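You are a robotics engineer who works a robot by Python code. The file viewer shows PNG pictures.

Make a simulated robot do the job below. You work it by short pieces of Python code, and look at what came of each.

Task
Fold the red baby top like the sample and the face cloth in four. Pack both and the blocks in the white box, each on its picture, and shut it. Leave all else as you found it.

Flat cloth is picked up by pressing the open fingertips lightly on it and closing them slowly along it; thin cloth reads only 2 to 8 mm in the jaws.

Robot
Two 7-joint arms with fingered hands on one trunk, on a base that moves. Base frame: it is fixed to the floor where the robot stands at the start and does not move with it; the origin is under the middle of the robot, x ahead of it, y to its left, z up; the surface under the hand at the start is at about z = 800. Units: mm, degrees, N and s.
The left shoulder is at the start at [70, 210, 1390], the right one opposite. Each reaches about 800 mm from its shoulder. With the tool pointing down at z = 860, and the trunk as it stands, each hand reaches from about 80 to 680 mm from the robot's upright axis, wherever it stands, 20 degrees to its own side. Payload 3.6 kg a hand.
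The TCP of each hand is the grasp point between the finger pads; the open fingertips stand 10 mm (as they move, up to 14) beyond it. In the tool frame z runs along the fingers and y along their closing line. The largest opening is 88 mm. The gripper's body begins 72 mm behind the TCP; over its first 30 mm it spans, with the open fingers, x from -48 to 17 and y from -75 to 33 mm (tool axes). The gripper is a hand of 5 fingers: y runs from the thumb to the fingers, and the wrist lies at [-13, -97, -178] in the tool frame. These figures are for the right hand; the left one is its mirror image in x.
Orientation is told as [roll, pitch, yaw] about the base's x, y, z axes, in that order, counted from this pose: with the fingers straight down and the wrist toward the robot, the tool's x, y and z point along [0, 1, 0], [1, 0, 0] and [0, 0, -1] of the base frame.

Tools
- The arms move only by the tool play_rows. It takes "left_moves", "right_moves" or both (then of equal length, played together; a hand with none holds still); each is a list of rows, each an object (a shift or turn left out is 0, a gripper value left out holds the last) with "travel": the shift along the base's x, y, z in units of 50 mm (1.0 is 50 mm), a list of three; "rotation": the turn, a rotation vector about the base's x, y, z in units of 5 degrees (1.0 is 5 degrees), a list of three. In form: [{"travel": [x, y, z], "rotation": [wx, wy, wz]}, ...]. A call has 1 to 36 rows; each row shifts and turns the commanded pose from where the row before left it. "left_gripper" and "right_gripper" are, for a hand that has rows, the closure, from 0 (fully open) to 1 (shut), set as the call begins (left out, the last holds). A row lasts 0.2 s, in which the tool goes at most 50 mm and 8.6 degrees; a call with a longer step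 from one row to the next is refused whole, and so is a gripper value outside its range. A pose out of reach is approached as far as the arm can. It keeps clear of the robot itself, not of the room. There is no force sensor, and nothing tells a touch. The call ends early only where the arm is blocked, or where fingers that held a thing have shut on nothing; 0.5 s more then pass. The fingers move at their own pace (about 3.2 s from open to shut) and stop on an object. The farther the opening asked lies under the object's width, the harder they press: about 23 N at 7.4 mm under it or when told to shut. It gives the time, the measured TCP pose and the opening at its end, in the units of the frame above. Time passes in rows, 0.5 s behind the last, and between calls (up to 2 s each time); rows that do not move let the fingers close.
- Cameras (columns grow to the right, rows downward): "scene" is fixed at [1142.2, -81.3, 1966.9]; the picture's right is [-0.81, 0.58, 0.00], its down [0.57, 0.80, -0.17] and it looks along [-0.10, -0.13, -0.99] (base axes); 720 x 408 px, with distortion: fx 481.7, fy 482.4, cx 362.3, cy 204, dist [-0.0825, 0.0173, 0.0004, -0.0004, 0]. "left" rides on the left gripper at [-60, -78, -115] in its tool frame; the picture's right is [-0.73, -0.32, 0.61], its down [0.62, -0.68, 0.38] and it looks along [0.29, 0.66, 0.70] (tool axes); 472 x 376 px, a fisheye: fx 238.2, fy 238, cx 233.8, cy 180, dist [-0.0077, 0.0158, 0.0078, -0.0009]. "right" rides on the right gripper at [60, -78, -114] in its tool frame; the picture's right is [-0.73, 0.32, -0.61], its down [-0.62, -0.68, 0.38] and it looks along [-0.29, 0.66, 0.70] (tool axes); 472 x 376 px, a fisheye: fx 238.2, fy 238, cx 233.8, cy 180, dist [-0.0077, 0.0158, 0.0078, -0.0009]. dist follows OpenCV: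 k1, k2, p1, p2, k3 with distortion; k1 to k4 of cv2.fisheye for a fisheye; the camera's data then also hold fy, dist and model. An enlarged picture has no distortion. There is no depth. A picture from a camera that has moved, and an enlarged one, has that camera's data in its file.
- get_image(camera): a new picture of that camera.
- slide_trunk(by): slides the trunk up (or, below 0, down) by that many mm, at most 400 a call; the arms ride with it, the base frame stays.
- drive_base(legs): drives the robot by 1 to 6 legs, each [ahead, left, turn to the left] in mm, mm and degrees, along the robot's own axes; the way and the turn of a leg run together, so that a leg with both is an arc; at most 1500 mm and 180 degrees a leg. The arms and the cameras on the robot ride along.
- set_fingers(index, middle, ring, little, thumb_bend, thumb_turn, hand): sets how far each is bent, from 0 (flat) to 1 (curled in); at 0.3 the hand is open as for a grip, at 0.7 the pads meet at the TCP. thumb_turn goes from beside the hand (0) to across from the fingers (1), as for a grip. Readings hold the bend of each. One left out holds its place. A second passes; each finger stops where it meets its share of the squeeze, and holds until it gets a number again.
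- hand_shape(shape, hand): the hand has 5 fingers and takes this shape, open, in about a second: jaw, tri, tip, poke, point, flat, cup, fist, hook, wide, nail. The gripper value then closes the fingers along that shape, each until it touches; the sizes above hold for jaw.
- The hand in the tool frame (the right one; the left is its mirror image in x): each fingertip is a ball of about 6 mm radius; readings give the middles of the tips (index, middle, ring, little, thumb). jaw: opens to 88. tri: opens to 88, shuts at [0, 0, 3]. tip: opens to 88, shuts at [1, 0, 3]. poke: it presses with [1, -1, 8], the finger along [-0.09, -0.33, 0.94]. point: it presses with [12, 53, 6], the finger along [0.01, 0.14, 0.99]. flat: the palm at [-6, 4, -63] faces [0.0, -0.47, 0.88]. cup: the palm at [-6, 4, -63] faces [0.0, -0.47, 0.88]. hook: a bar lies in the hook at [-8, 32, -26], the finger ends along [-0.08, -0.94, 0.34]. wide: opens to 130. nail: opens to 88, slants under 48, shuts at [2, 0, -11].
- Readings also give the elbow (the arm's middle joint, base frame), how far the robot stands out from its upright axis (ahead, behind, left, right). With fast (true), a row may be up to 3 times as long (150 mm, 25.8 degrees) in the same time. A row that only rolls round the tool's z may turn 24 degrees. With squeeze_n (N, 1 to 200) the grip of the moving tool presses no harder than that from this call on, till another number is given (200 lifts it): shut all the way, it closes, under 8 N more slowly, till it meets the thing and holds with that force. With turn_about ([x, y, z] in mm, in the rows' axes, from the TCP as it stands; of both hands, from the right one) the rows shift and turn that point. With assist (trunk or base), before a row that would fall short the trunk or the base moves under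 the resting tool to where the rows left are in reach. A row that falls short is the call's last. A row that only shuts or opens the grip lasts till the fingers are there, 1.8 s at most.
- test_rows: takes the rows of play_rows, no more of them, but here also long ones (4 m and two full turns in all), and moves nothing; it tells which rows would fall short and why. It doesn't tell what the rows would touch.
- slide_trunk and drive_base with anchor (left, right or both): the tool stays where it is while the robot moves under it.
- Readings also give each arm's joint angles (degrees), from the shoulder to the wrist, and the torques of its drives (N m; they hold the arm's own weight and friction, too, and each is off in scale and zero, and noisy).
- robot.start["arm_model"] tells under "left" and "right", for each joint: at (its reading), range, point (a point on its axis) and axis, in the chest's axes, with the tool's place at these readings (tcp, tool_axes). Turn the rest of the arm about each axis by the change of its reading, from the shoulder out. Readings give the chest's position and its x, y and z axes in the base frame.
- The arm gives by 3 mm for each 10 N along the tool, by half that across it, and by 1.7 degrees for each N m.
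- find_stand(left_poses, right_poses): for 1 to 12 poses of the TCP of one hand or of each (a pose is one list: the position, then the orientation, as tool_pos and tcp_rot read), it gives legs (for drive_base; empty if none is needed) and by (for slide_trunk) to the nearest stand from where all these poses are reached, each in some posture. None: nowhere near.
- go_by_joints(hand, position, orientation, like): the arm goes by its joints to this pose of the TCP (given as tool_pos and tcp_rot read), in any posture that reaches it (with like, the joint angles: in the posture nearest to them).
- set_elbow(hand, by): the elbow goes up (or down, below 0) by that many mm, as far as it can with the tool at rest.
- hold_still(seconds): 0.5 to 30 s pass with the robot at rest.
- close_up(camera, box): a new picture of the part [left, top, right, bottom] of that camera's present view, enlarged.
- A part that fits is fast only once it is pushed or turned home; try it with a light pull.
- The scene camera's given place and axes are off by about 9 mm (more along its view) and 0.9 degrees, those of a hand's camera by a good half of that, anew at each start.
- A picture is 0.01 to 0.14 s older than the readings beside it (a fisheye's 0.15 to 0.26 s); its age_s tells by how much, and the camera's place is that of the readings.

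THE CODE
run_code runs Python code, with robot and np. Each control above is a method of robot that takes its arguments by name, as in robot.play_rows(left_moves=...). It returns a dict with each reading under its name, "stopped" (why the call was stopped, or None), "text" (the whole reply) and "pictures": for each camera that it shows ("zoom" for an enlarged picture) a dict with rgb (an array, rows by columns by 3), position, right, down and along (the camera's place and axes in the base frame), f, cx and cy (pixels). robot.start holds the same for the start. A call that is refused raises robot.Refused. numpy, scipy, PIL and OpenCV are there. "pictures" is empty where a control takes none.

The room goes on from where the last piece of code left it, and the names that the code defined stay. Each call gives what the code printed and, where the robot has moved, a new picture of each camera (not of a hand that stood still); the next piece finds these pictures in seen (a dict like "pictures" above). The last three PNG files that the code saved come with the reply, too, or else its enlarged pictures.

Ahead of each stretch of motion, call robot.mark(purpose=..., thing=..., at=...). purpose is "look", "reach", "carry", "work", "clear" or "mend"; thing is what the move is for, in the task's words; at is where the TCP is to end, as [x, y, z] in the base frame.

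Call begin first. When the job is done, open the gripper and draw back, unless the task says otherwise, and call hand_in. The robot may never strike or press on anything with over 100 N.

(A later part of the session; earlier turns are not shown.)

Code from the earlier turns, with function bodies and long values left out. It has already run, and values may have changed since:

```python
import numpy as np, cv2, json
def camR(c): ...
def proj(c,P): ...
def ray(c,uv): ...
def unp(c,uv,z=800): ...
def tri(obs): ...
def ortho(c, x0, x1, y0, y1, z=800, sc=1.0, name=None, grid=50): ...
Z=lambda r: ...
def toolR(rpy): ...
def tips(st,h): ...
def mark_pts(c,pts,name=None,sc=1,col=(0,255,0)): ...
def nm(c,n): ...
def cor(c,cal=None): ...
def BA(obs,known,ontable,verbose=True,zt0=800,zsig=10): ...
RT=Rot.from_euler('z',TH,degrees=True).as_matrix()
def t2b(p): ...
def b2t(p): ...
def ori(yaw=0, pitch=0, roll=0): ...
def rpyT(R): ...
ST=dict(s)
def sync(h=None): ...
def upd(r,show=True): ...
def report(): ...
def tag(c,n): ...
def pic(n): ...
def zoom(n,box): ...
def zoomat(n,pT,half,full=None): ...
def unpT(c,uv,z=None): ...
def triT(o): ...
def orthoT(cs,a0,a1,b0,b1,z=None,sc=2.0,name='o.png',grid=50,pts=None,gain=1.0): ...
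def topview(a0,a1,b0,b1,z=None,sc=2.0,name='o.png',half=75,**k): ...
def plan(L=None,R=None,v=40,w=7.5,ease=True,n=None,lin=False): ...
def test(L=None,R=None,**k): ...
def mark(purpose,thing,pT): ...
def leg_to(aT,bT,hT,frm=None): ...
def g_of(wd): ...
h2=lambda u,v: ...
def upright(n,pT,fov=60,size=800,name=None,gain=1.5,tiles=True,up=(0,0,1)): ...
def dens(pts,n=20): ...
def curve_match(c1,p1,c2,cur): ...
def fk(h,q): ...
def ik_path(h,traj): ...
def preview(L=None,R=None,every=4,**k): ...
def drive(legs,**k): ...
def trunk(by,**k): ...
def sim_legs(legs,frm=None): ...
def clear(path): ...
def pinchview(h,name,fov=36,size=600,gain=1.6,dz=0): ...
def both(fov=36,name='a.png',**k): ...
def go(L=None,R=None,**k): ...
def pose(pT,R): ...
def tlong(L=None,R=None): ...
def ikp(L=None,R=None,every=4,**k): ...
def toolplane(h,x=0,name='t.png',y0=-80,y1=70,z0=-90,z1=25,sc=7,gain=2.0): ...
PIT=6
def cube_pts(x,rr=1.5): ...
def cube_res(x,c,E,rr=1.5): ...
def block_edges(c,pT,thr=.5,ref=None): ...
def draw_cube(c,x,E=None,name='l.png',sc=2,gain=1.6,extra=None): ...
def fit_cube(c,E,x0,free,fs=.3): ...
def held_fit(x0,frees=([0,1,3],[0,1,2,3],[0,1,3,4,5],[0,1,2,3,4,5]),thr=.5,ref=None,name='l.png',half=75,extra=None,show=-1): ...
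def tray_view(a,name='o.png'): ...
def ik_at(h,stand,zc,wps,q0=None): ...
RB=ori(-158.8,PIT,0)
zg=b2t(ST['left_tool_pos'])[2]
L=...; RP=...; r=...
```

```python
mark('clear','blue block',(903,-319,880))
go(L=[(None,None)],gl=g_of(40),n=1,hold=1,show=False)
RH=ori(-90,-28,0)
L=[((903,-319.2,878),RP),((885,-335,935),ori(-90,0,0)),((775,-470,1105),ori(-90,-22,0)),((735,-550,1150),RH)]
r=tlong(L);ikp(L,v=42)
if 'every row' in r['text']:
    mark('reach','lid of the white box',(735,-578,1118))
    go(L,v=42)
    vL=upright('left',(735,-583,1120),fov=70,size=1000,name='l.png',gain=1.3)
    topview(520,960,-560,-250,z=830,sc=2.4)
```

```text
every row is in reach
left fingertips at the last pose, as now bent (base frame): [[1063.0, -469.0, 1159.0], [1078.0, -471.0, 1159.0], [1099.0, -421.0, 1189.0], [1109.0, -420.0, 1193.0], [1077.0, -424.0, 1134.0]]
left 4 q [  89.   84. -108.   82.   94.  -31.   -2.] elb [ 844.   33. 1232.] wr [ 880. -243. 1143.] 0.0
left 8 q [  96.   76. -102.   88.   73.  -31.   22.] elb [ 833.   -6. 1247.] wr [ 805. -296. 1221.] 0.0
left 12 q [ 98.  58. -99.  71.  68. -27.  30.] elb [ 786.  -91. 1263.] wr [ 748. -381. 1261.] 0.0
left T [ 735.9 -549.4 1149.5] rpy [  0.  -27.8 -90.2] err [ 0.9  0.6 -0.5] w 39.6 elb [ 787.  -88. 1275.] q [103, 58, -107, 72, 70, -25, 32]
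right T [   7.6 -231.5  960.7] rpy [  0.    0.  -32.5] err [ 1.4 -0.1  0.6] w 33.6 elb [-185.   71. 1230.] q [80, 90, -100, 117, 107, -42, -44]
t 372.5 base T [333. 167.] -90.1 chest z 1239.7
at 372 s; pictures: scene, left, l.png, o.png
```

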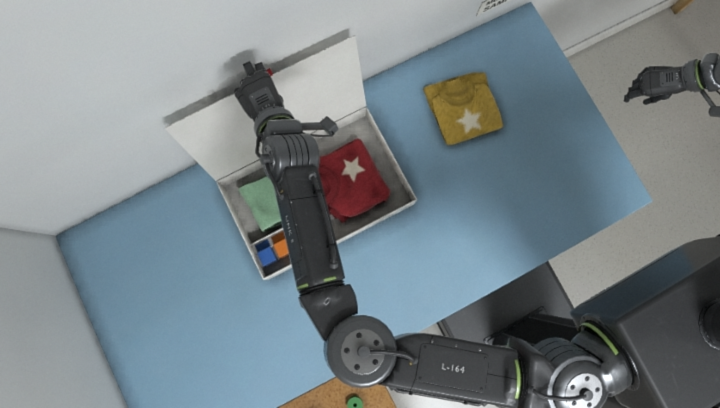

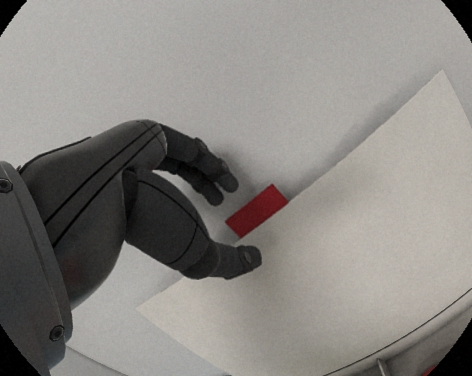

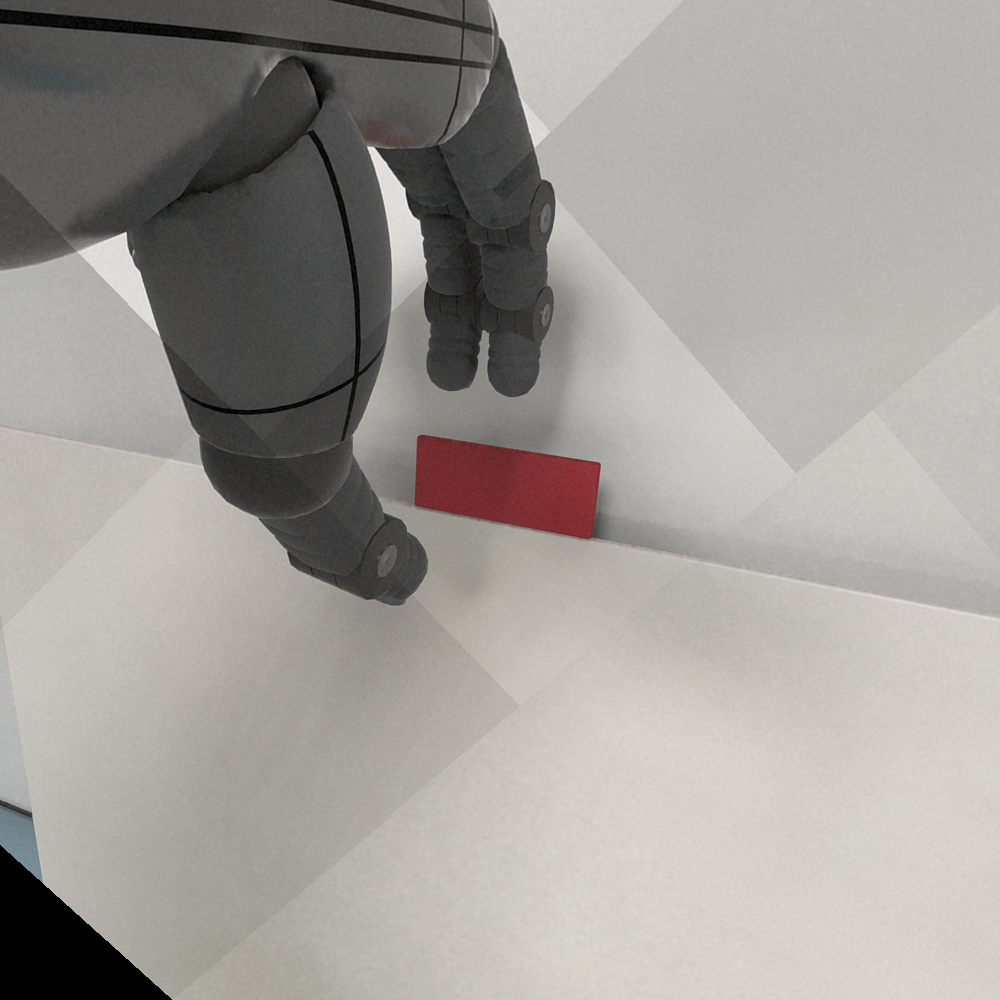

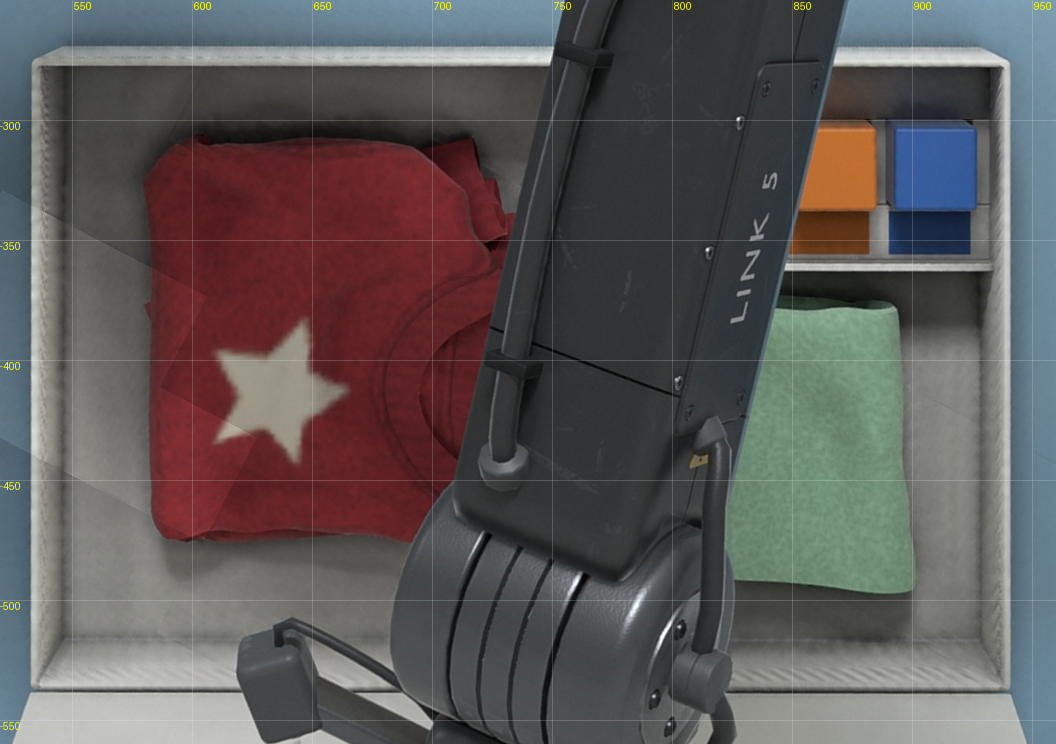

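```python
vS=upright('scene',(735,-575,1100),fov=14,size=900,tiles=False,up=(0,-1,0))
for uL,uS in (((418,436),(348,358)),((601,463),(546,359)),((415,505),(348,405)),((592,539),(545,406))):
    p,e=tri([(vL,uL),(vS,uS)]);print(b2t(p).round(1),e)
vL2=upright('left',(720,-524,865),fov=70,size=1000,name='l.png',gain=1.3)
vS2=upright('scene',(560,-520,865),fov=10,size=800,name='s.png',gain=1.0,up=(0,-1,0))
print(b2t(vL2['position']))
```

```text
[ 760.3 -585.4 1133.3] [0.8, 0.8]
[ 710.1 -584.7 1134.2] [1.0, 1.0]
[ 760.6 -581.8 1113.8] [0.8, 0.8]
[ 710.  -581.2 1114.2] [0.8, 0.8]
[ 677.56332032 -427.76400618 1211.77332126]
at 372 s; pictures: l.png, s.png
```

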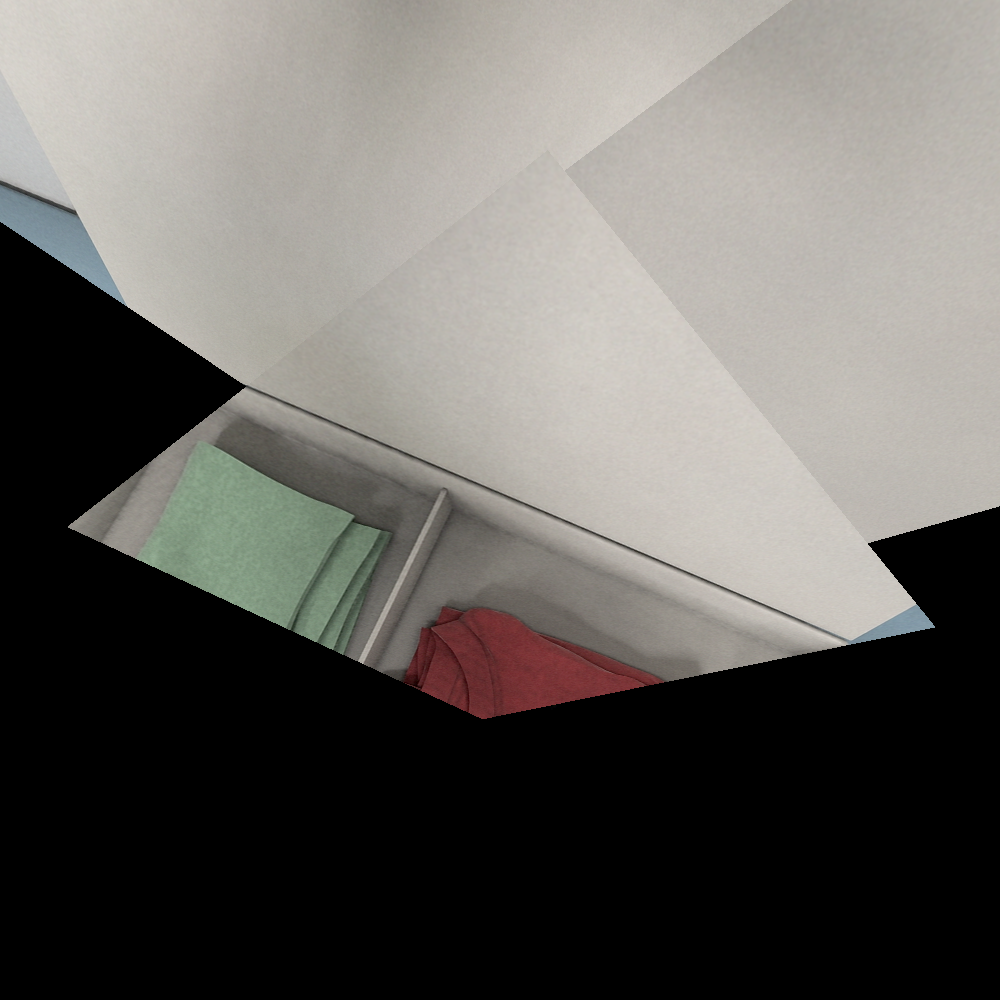

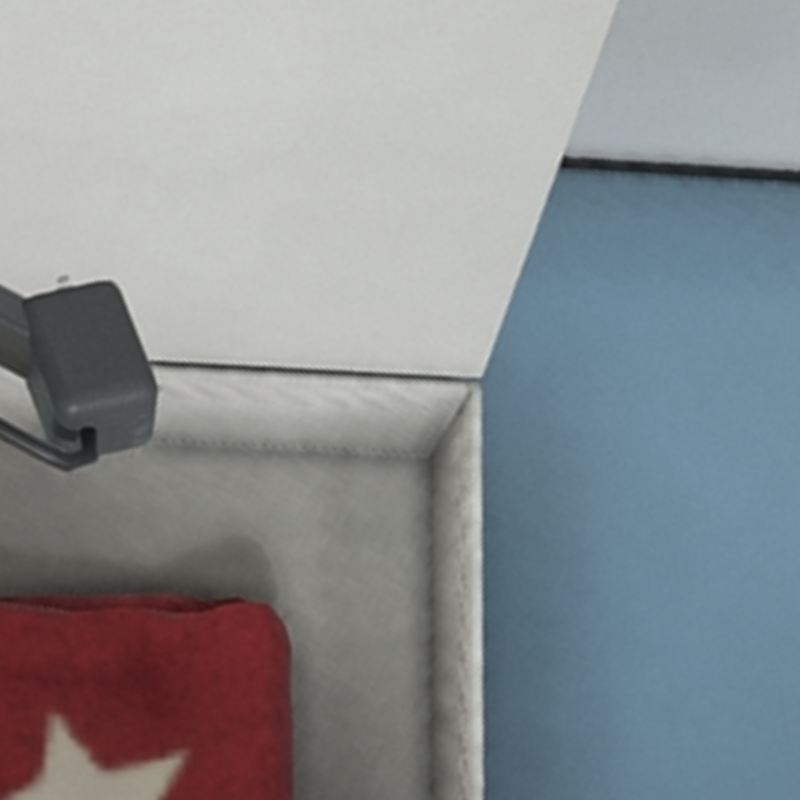

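```python
p,e=tri([(vL2,(850,641)),(vS2,(483,378))]);print('hinge corner',b2t(p).round(1),e)
for z in (860,862,864): print(z,b2t(unp(vS2,(483,378),z)).round(1),b2t(unp(vL2,(445,474),z)).round(1),b2t(unp(vL2,(250,387),z)).round(1))
print('wall/table',b2t(unp(vS2,(700,175),800)).round(1),b2t(unp(vS2,(700,164),800)).round(1))
HB,HZ=-527.,862.5
def lidpose(th,rho,pitch,off=0,yaw=-90,a=735):
    # midpoint of the fingertips at radius rho on the tab's mid plane (off: toward the lid's outer face)
    t=np.radians(th);n=np.array([0,-np.sin(t),np.cos(t)]);m=np.array([a,HB,HZ])+rho*np.array([0,np.cos(t),np.sin(t)])+(1.5+off)*n
    R=ori(yaw,pitch,0);return (m-RT.T@(R@[0,0,3.]),R)
th0=np.degrees(np.arctan2(1124-HZ,-583.3-HB));print('open',th0,'rho tab',np.hypot(1114-HZ,-581.5-HB),np.hypot(1133.7-HZ,-585-HB))
for pe,ye in ((-50,-90),(-42,-90),(-48,-75)):
    W=[lidpose(th0,300,-28),lidpose(th0,262,-28)]+[lidpose(t,265,np.interp(t,[0,th0],[pe,-28]),yaw=np.interp(t,[0,60],[ye,-90])) for t in (90,75,60,45,30,15,0)]
    W.append((W[-1][0]+[0,40,5],W[-1][1]))
    print(pe,ye);tlong(W);ikp(W,v=45,every=5)
```

```text
hinge corner [ 538.7 -526.7  866.2] [0.1, 0.1]
860 [ 537.6 -528.6  860. ] [ 752.5 -526.8  860. ] [ 870.1 -529.3  860. ]
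862 [ 537.9 -528.   862. ] [ 752.1 -526.2  862. ] [ 869.  -528.7  862. ]
864 [ 538.3 -527.3  864. ] [ 751.7 -525.7  864. ] [ 867.9 -528.1  864. ]
wall/table [ 465.  -610.3  800. ] [ 464.9 -613.6  800. ]
open 102.15010951917661 rho tab 257.3373272574346 277.3327243583058
-50 -90
every row is in reach
left fingertips at the last pose, as now bent (base frame): [[1114.0, -137.0, 888.0], [1129.0, -139.0, 888.0], [1150.0, -83.0, 896.0], [1161.0, -80.0, 898.0], [1126.0, -104.0, 847.0]]
left 5 q [ 103.   72. -109.   93.   39.  -24.   60.] elb [ 824.  -27. 1257.] wr [ 748. -307. 1224.] 0.0
left 10 q [  91.   99. -120.  124.  -38.  -30.  119.] elb [ 849.  116. 1225.] wr [ 748. -127. 1098.] 0.0
left 15 q [  69.   74. -145.  103.  -71.  -78.  157.] elb [ 832.    9. 1182.] wr [748. -46. 907.] 0.0
left 16 q [  69.   77. -146.  106.  -73.  -80.  156.] elb [ 837.   24. 1186.] wr [748. -21. 911.] 0.0
-42 -90
every row is in reach
left fingertips at the last pose, as now bent (base frame): [[1113.0, -140.0, 885.0], [1128.0, -142.0, 885.0], [1150.0, -87.0, 901.0], [1160.0, -85.0, 904.0], [1126.0, -102.0, 850.0]]
left 5 q [ 103.   71. -109.   93.   44.  -25.   55.] elb [ 823.  -29. 1260.] wr [ 748. -310. 1229.] 0.0
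left 10 q [  94.   99. -119.  124.  -20.  -27.  104.] elb [ 849.  118. 1224.] wr [ 748. -134. 1114.] 0.0
left 15 q [  76.   79. -146.  108.  -68.  -65.  153.] elb [ 840.   30. 1199.] wr [748. -54. 934.] 0.0
left 16 q [  76.   83. -147.  111.  -71.  -66.  152.] elb [ 844.   50. 1203.] wr [748. -29. 938.] 0.0
-48 -75
every row is in reach
left fingertips at the last pose, as now bent (base frame): [[1118.0, -140.0, 887.0], [1133.0, -138.0, 887.0], [1140.0, -78.0, 897.0], [1149.0, -73.0, 900.0], [1121.0, -104.0, 848.0]]
left 5 q [ 103.   72. -109.   93.   40.  -25.   58.] elb [ 824.  -27. 1258.] wr [ 748. -308. 1225.] 0.0
left 10 q [  90.   97. -120.  126.  -28.  -38.  112.] elb [ 850.  108. 1225.] wr [ 729. -128. 1102.] 0.0
left 15 q [  65.   71. -138.  111.  -53.  -81.  147.] elb [ 8.260e+02 -1.000e+00  1.171e+03] wr [696. -50. 914.] 26.7
left 16 q [  61.   75. -137.  114.  -57.  -81.  146.] elb [ 833.   18. 1173.] wr [695. -25. 918.] 33.0
at 372 s; pictures: scene
```

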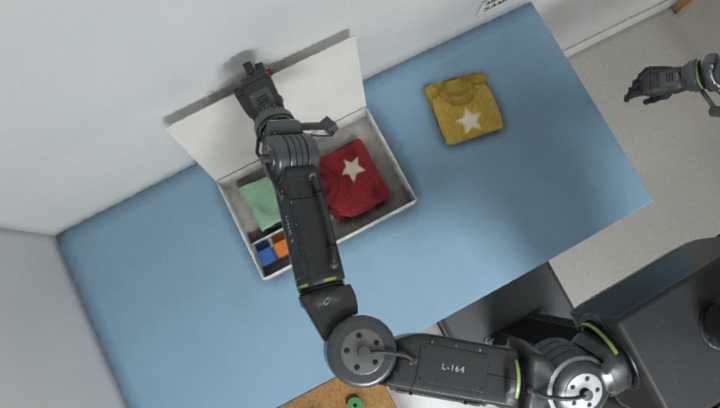

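```python
HB,HZ=-526.8,865.
th0=np.degrees(np.arctan2(1124-HZ,-583.3-HB))
pf,Rf=lidpose(th0,260,-28,off=-3);print(th0,pf.round(1))
go(L=[((735,-568,1149),Rf),((735,-577.5,1139),Rf),(pf,Rf)],gl=g_of(24),v=10)
print(b2t(tips(ST,'left')).round(1).tolist())
upright('left',(735,-583,1120),fov=45,size=800,name='l.png',gain=1.5);
```

```text
102.30609610358046 [ 735.  -579.3 1122. ]
left T [ 736.5 -578.  1123. ] rpy [  0.1 -28.3 -90.1] err [1.5 1.3 1. ] w 24.2 elb [ 765. -117. 1261.] q [98, 52, -106, 61, 76, -20, 25]
right T [   7.6 -230.7  960.8] rpy [ -0.1  -0.1 -32.5] err [1.4 0.7 0.7] w 33.6 elb [-185.   70. 1230.] q [80, 90, -100, 117, 107, -42, -44]
t 374.2 base T [333. 168.] -90.1 chest z 1239.8
[[728.4, -595.0, 1129.0], [743.4, -593.0, 1127.8], [757.4, -551.8, 1161.1], [766.8, -547.4, 1165.5], [736.1, -562.1, 1111.7]]
at 374 s; pictures: scene, left, l.png
```

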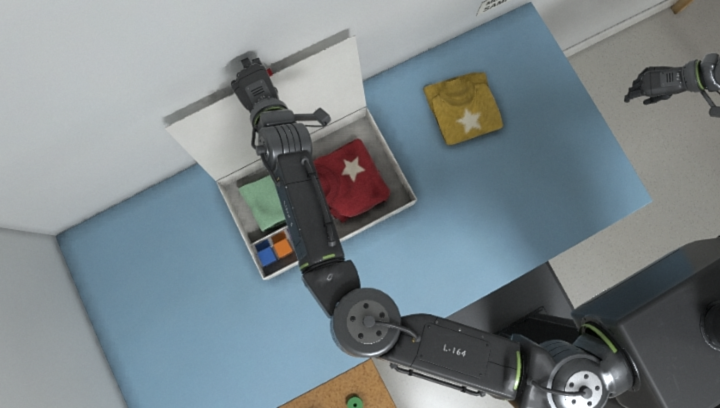

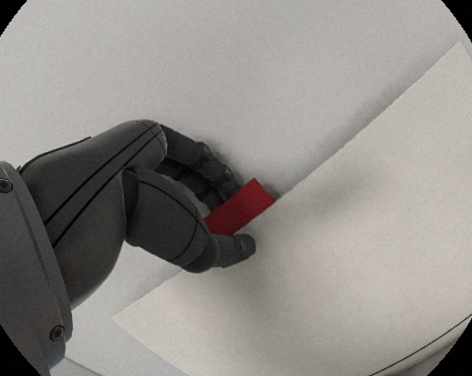

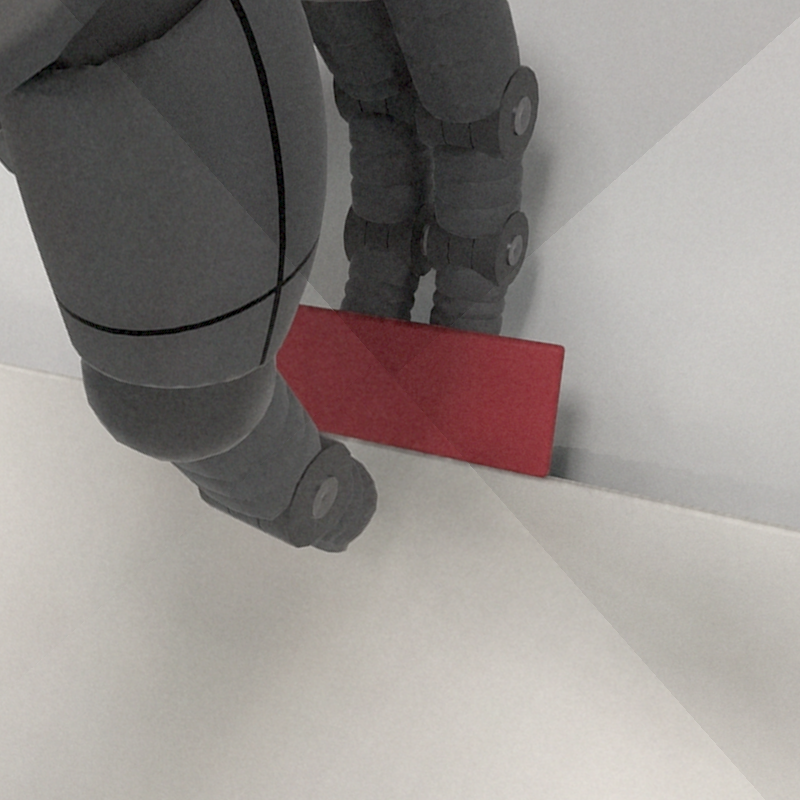

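```python
PE=-47
def lp(t,off=0): return lidpose(t,np.interp(t,[0,30,55,th0],[263,264,263,257]),np.interp(t,[0,th0],[PE,-28]),off=off)
mark('work','lid of the white box',lp(0)[0])
go(L=[lp(th0-.7)],gl=g_of(13),n=2,show=False)
go(L=[lp(t) for t in (98,92,85,77,68,60)],v=20)
print(b2t(tips(ST,'left'))[[0,1,4]].round(1).tolist())
p=b2t(ST['left_tool_pos']);upright('left',p,fov=50,size=800,name='l.png',gain=1.5)
topview(500,980,-600,-230,z=862,sc=2)
```

```text
left T [ 736.1 -394.2 1094.4] rpy [ -0.3 -35.5 -89.8] err [ 1.1  1.  -1. ] w 15.6 elb [ 849.   60. 1234.] q [86, 89, -97, 114, 16, -26, 76]
right T [   7.8 -231.8  960.6] rpy [  0.    0.  -32.5] err [ 1.7 -0.4  0.5] w 33.6 elb [-185.   70. 1230.] q [80, 90, -100, 117, 107, -42, -44]
t 379.0 base T [333. 167.] -90.2 chest z 1239.2
[[729.0, -407.5, 1099.6], [744.2, -407.4, 1099.3], [736.1, -384.4, 1085.3]]
at 379 s; pictures: scene, left, l.png, o.png
```

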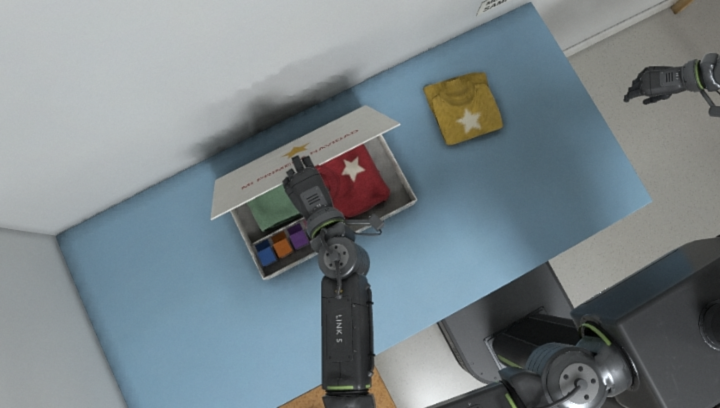

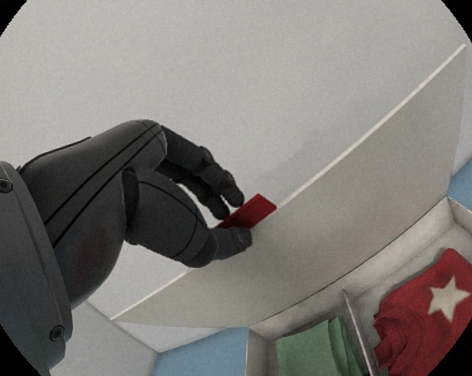

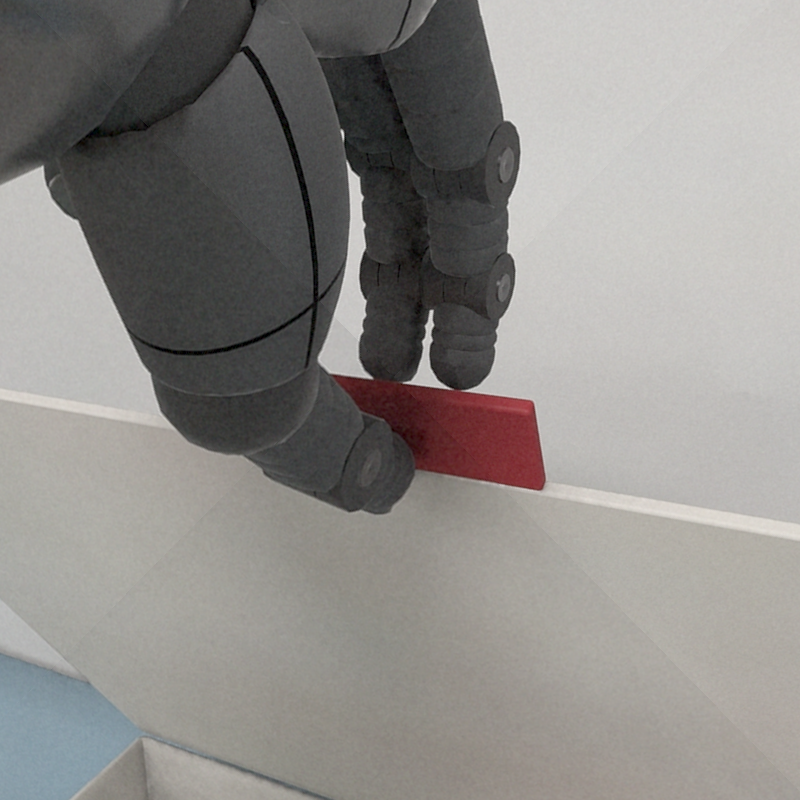

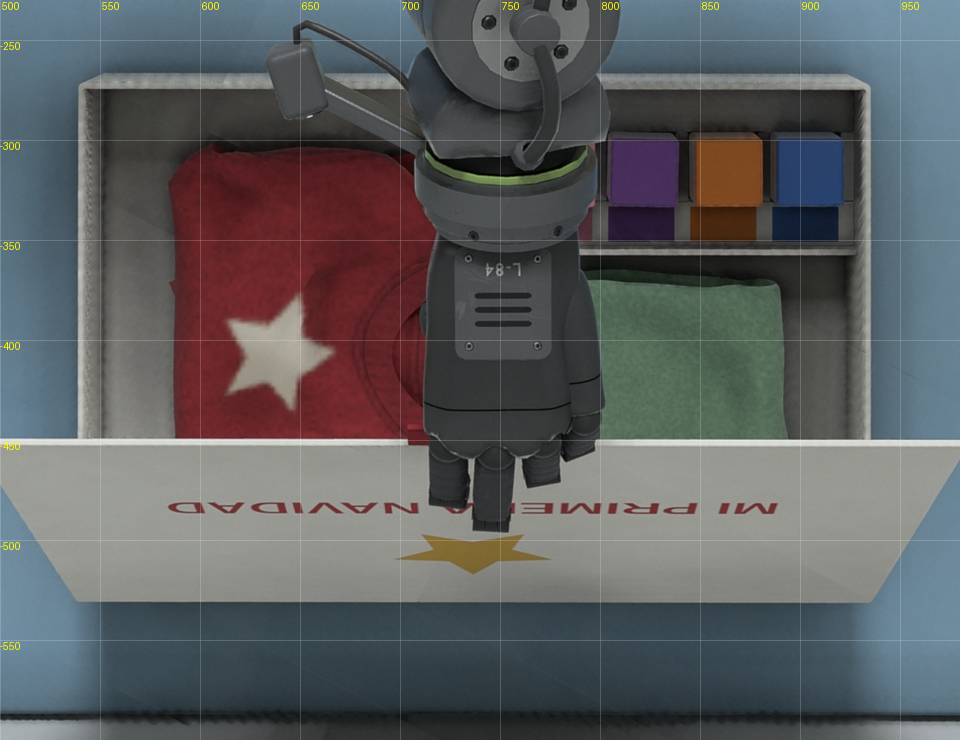

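```python
def lp(t,off=0): return lidpose(t,np.interp(t,[0,30,60],[261,262.5,262.5]),np.interp(t,[0,th0],[PE,-28]),off=off)
W=[lp(t) for t in (52,44,36,28,20,12,6,3)]
r=tlong(W+[lp(0),lp(0,-3.5)])
if 'every row' in r['text']:
    go(L=W,v=20,show=False)
    if not ST.get('stopped'): go(L=[lp(0),lp(0,-3.5)],v=6,ease=False)
    print(b2t(tips(ST,'left'))[[0,1,4]].round(1).tolist())
    upright('left',(735,-270,860),fov=60,size=900,name='l.png',gain=1.5)
    topview(500,980,-600,-200,z=865,sc=2)
```

```text
every row is in reach
left fingertips at the last pose, as now bent (base frame): [[1108.0, -173.0, 872.0], [1122.0, -175.0, 872.0], [1143.0, -129.0, 891.0], [1154.0, -125.0, 894.0], [1118.0, -155.0, 853.0]]
left T [ 736.4 -263.2  864.6] rpy [  0.1 -47.1 -90. ] err [ 1.4  0.4 -0.4] w 14.8 elb [ 837.   31. 1177.] q [56, 78, -124, 103, -72, -67, 155]
right T [   7.7 -231.6  960.6] rpy [  0.    0.  -32.5] err [ 1.5 -0.2  0.5] w 33.6 elb [-185.   70. 1231.] q [80, 90, -100, 116, 107, -42, -44]
t 384.4 base T [333. 167.] -90.2 chest z 1240.4
[[729.3, -275.2, 872.3], [744.5, -275.1, 872.1], [736.6, -256.0, 854.9]]
at 384 s; pictures: scene, left, l.png, o.png
```

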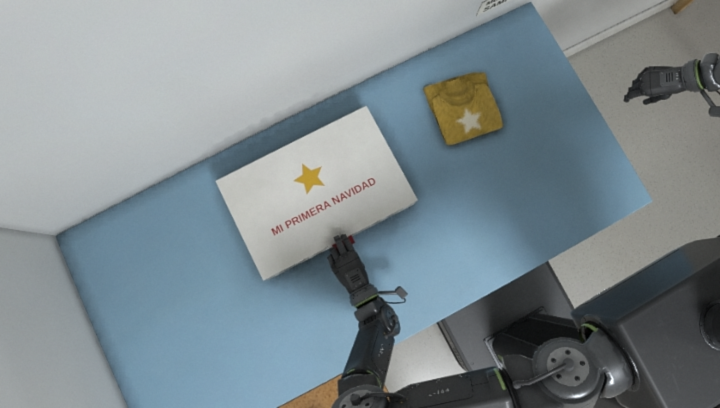

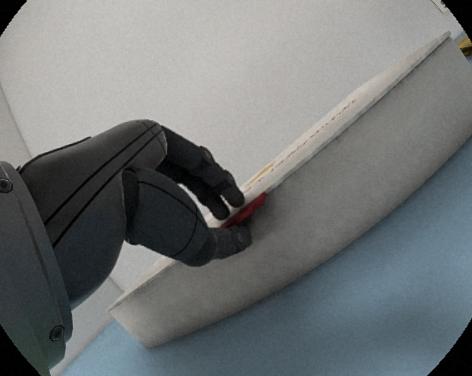

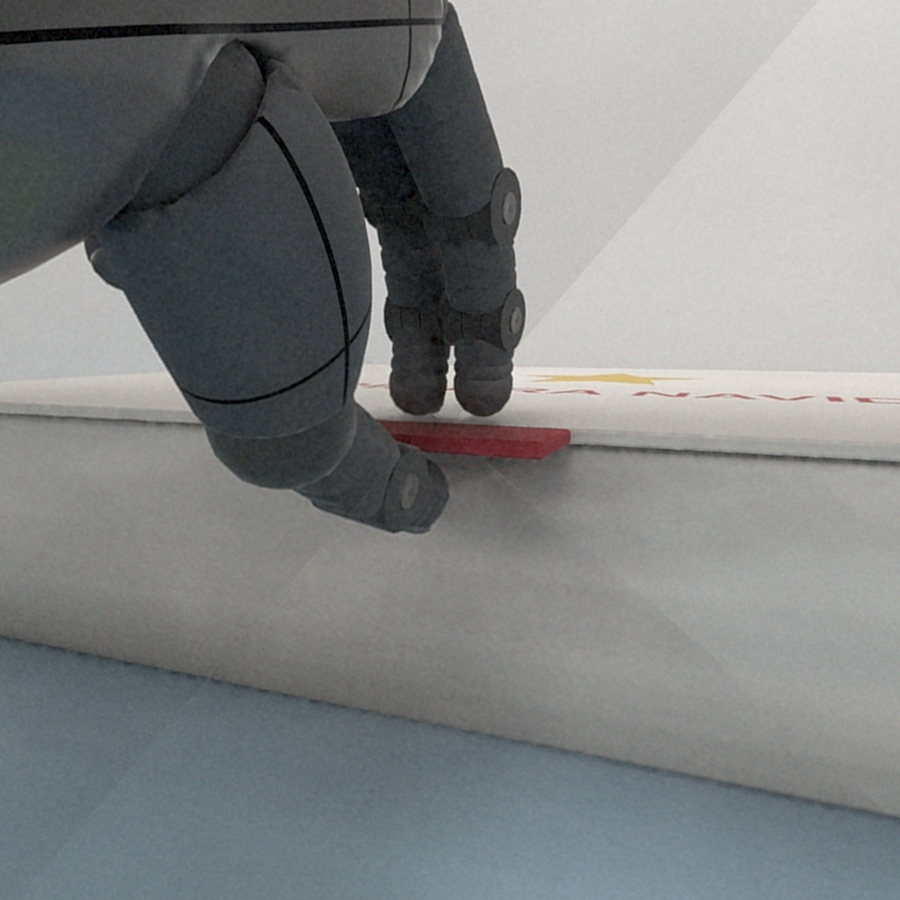

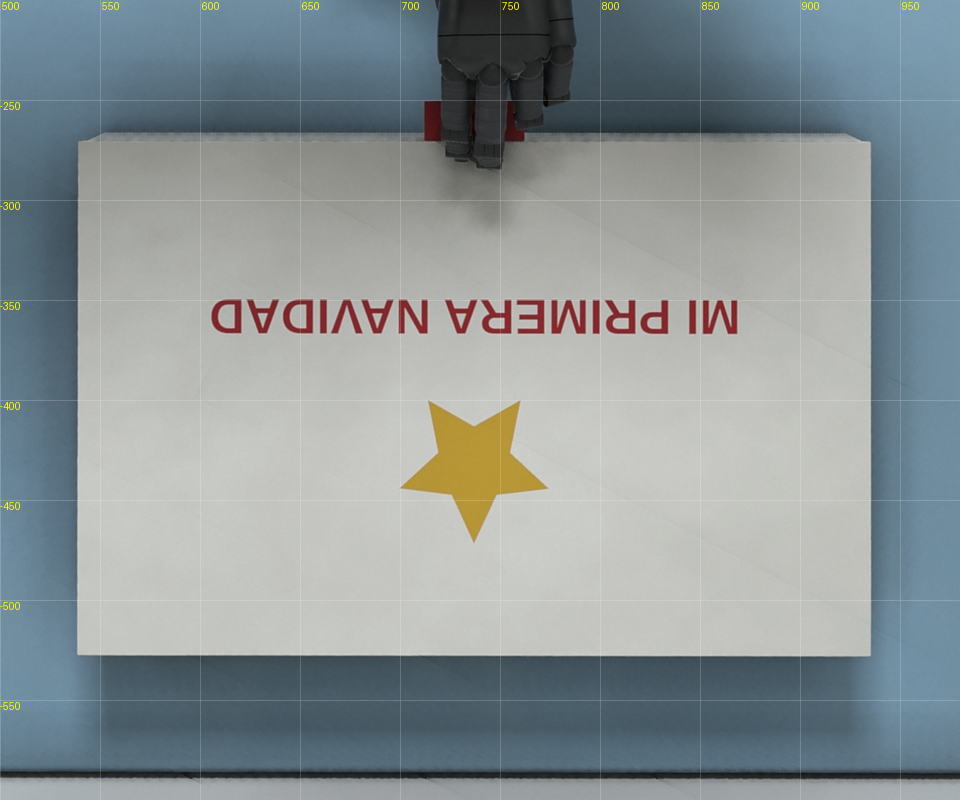

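```python
v1=upright('left',(680,-271,862),fov=22,size=700,name='l.png',gain=1.4)
v2=upright('left',(548,-271,862),fov=16,size=700,name='l2.png',gain=1.4)
C=b2t(v1['position']);print(C)
g=v1['rgb'].astype(float).mean(-1)[:,330:370].mean(1)
for v in range(290,400,4):
    d=b2t(unp(v1,(350,v),850))-C;t=(-270.5-C[1])/d[1];print(v,round(C[2]+t*d[2],1),round(g[v]),end=' | ')
```

```text
[ 677.70872642 -128.08045605  883.13449447]
290 866.9 159 | 294 866.6 159 | 298 866.3 158 | 302 865.9 156 | 306 865.6 153 | 310 865.3 147 | 314 865.0 145 | 318 864.7 137 | 322 864.3 138 | 326 864.0 138 | 330 863.7 138 | 334 863.4 139 | 338 863.0 133 | 342 862.7 115 | 346 862.4 58 | 350 862.1 68 | 354 861.8 86 | 358 861.4 117 | 362 861.1 130 | 366 860.8 131 | 370 860.5 138 | 374 860.1 139 | 378 859.8 141 | 382 859.5 140 | 386 859.2 139 | 390 858.8 139 | 394 858.5 137 | 398 858.2 137 |
at 384 s; pictures: l.png, l2.png
```

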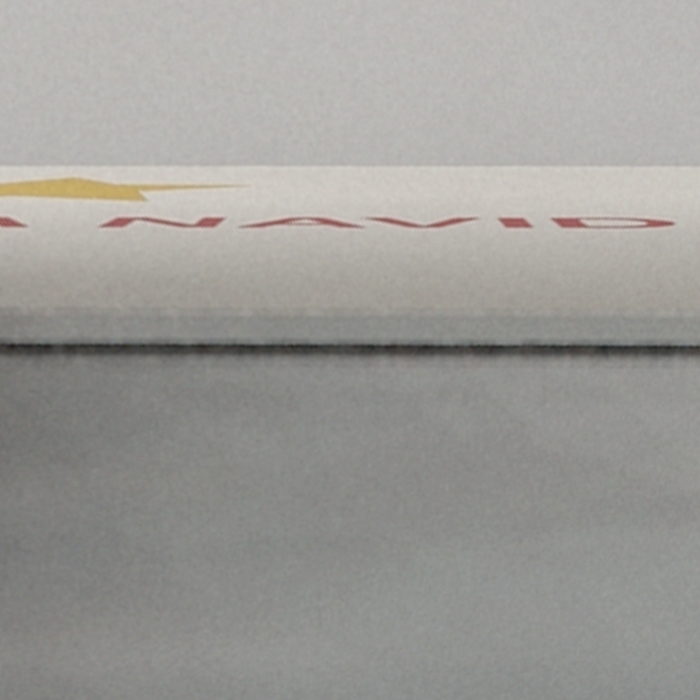

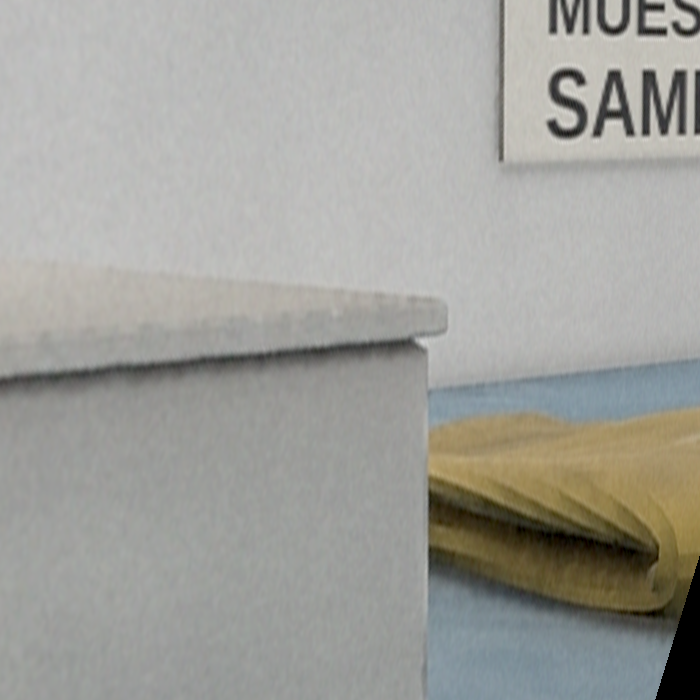

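```python
mark('clear','lid of the white box',(760,-130,960))
L=[((735,-225,868),ori(-90,-45,0)),((745,-170,905),ori(-92,-34,0)),((760,-130,960),ori(-95,-20,0))]
R=[(None,None)]*3
r=tlong(L)
if 'every row' in r['text']:
    go(L,R,gl=0,gr=0,v=22,w=5,hold=2)
    upright('left',(735,-300,850),fov=95,size=900,name='l.png',gain=1.4)
    topview(150,1100,-620,20,z=830,sc=1.2)
```

```text
every row is in reach
left fingertips at the last pose, as now bent (base frame): [[1152.0, -45.0, 961.0], [1165.0, -49.0, 961.0], [1187.0, -18.0, 1000.0], [1198.0, -18.0, 1006.0], [1164.0, -24.0, 953.0]]
left T [ 761.3 -129.6  959.5] rpy [  0.1 -20.1 -95. ] err [ 1.3  0.4 -0.5] w 83.2 elb [ 819.  205. 1319.] q [51, 121, -105, 132, -74, -19, 151]
right T [   7.  -231.6  960.4] rpy [  0.    0.  -32.5] err [ 0.8 -0.2  0.3] w 82.0 elb [-185.   69. 1231.] q [80, 90, -100, 116, 107, -42, -45]
t 387.5 base T [333. 167.] -90.2 chest z 1240.4
at 405 s; pictures: scene, right, left, l.png, o.png
```

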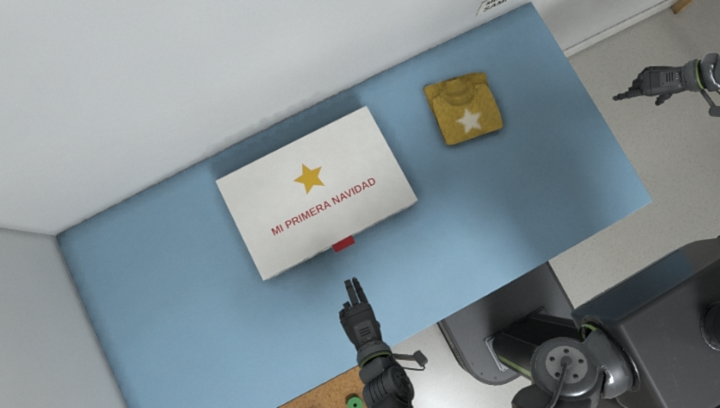

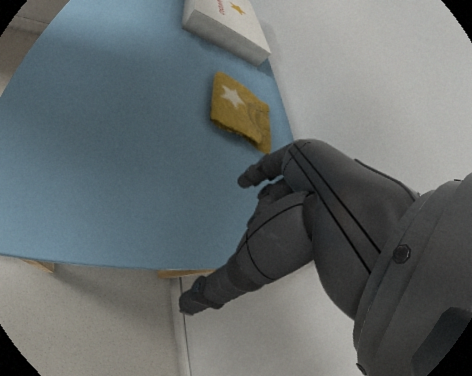

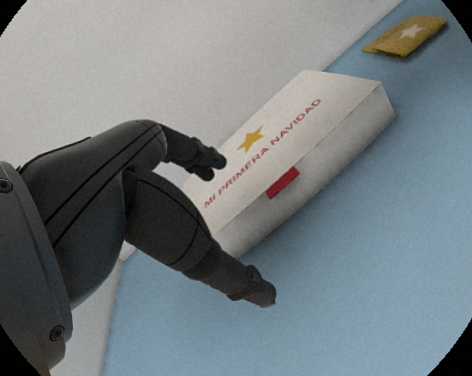

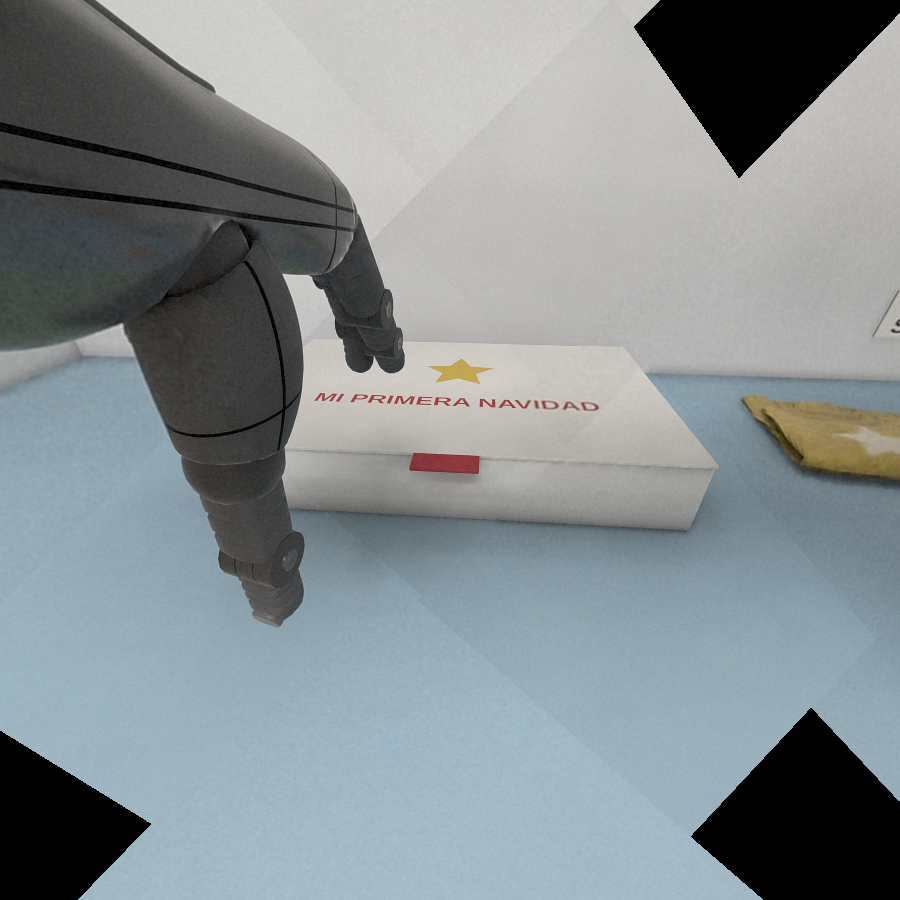

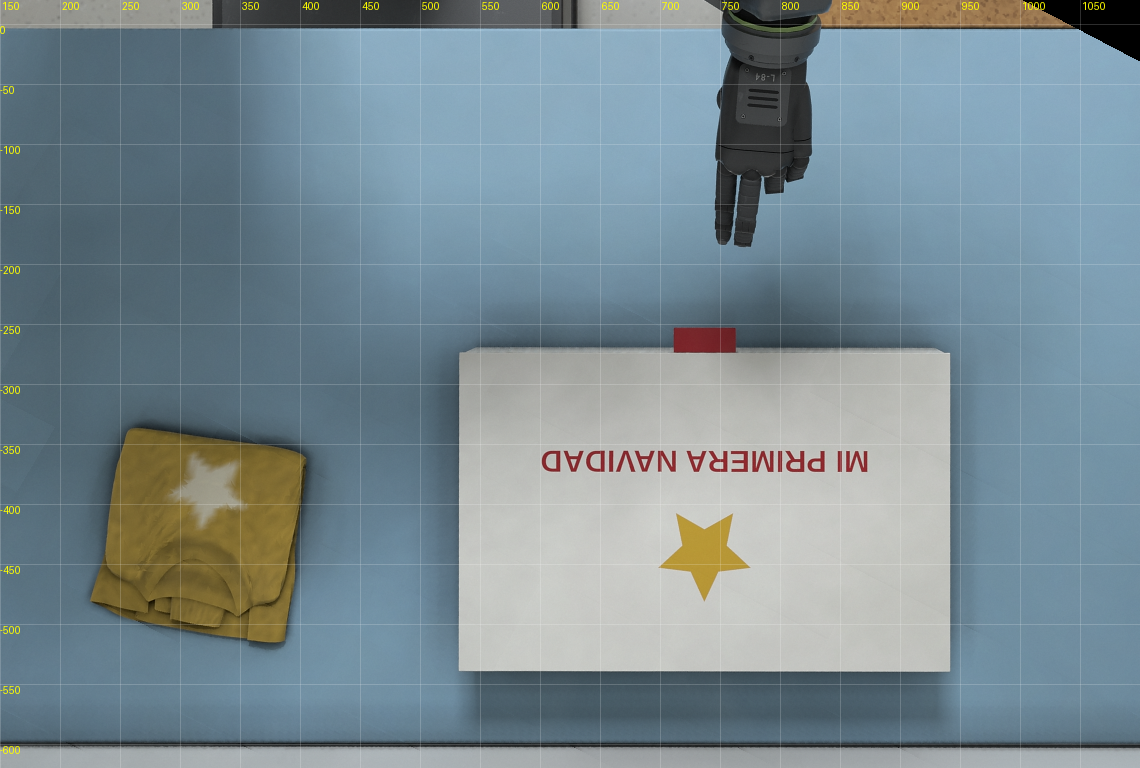

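Request:
hand_in()

```text
Handed in.
```

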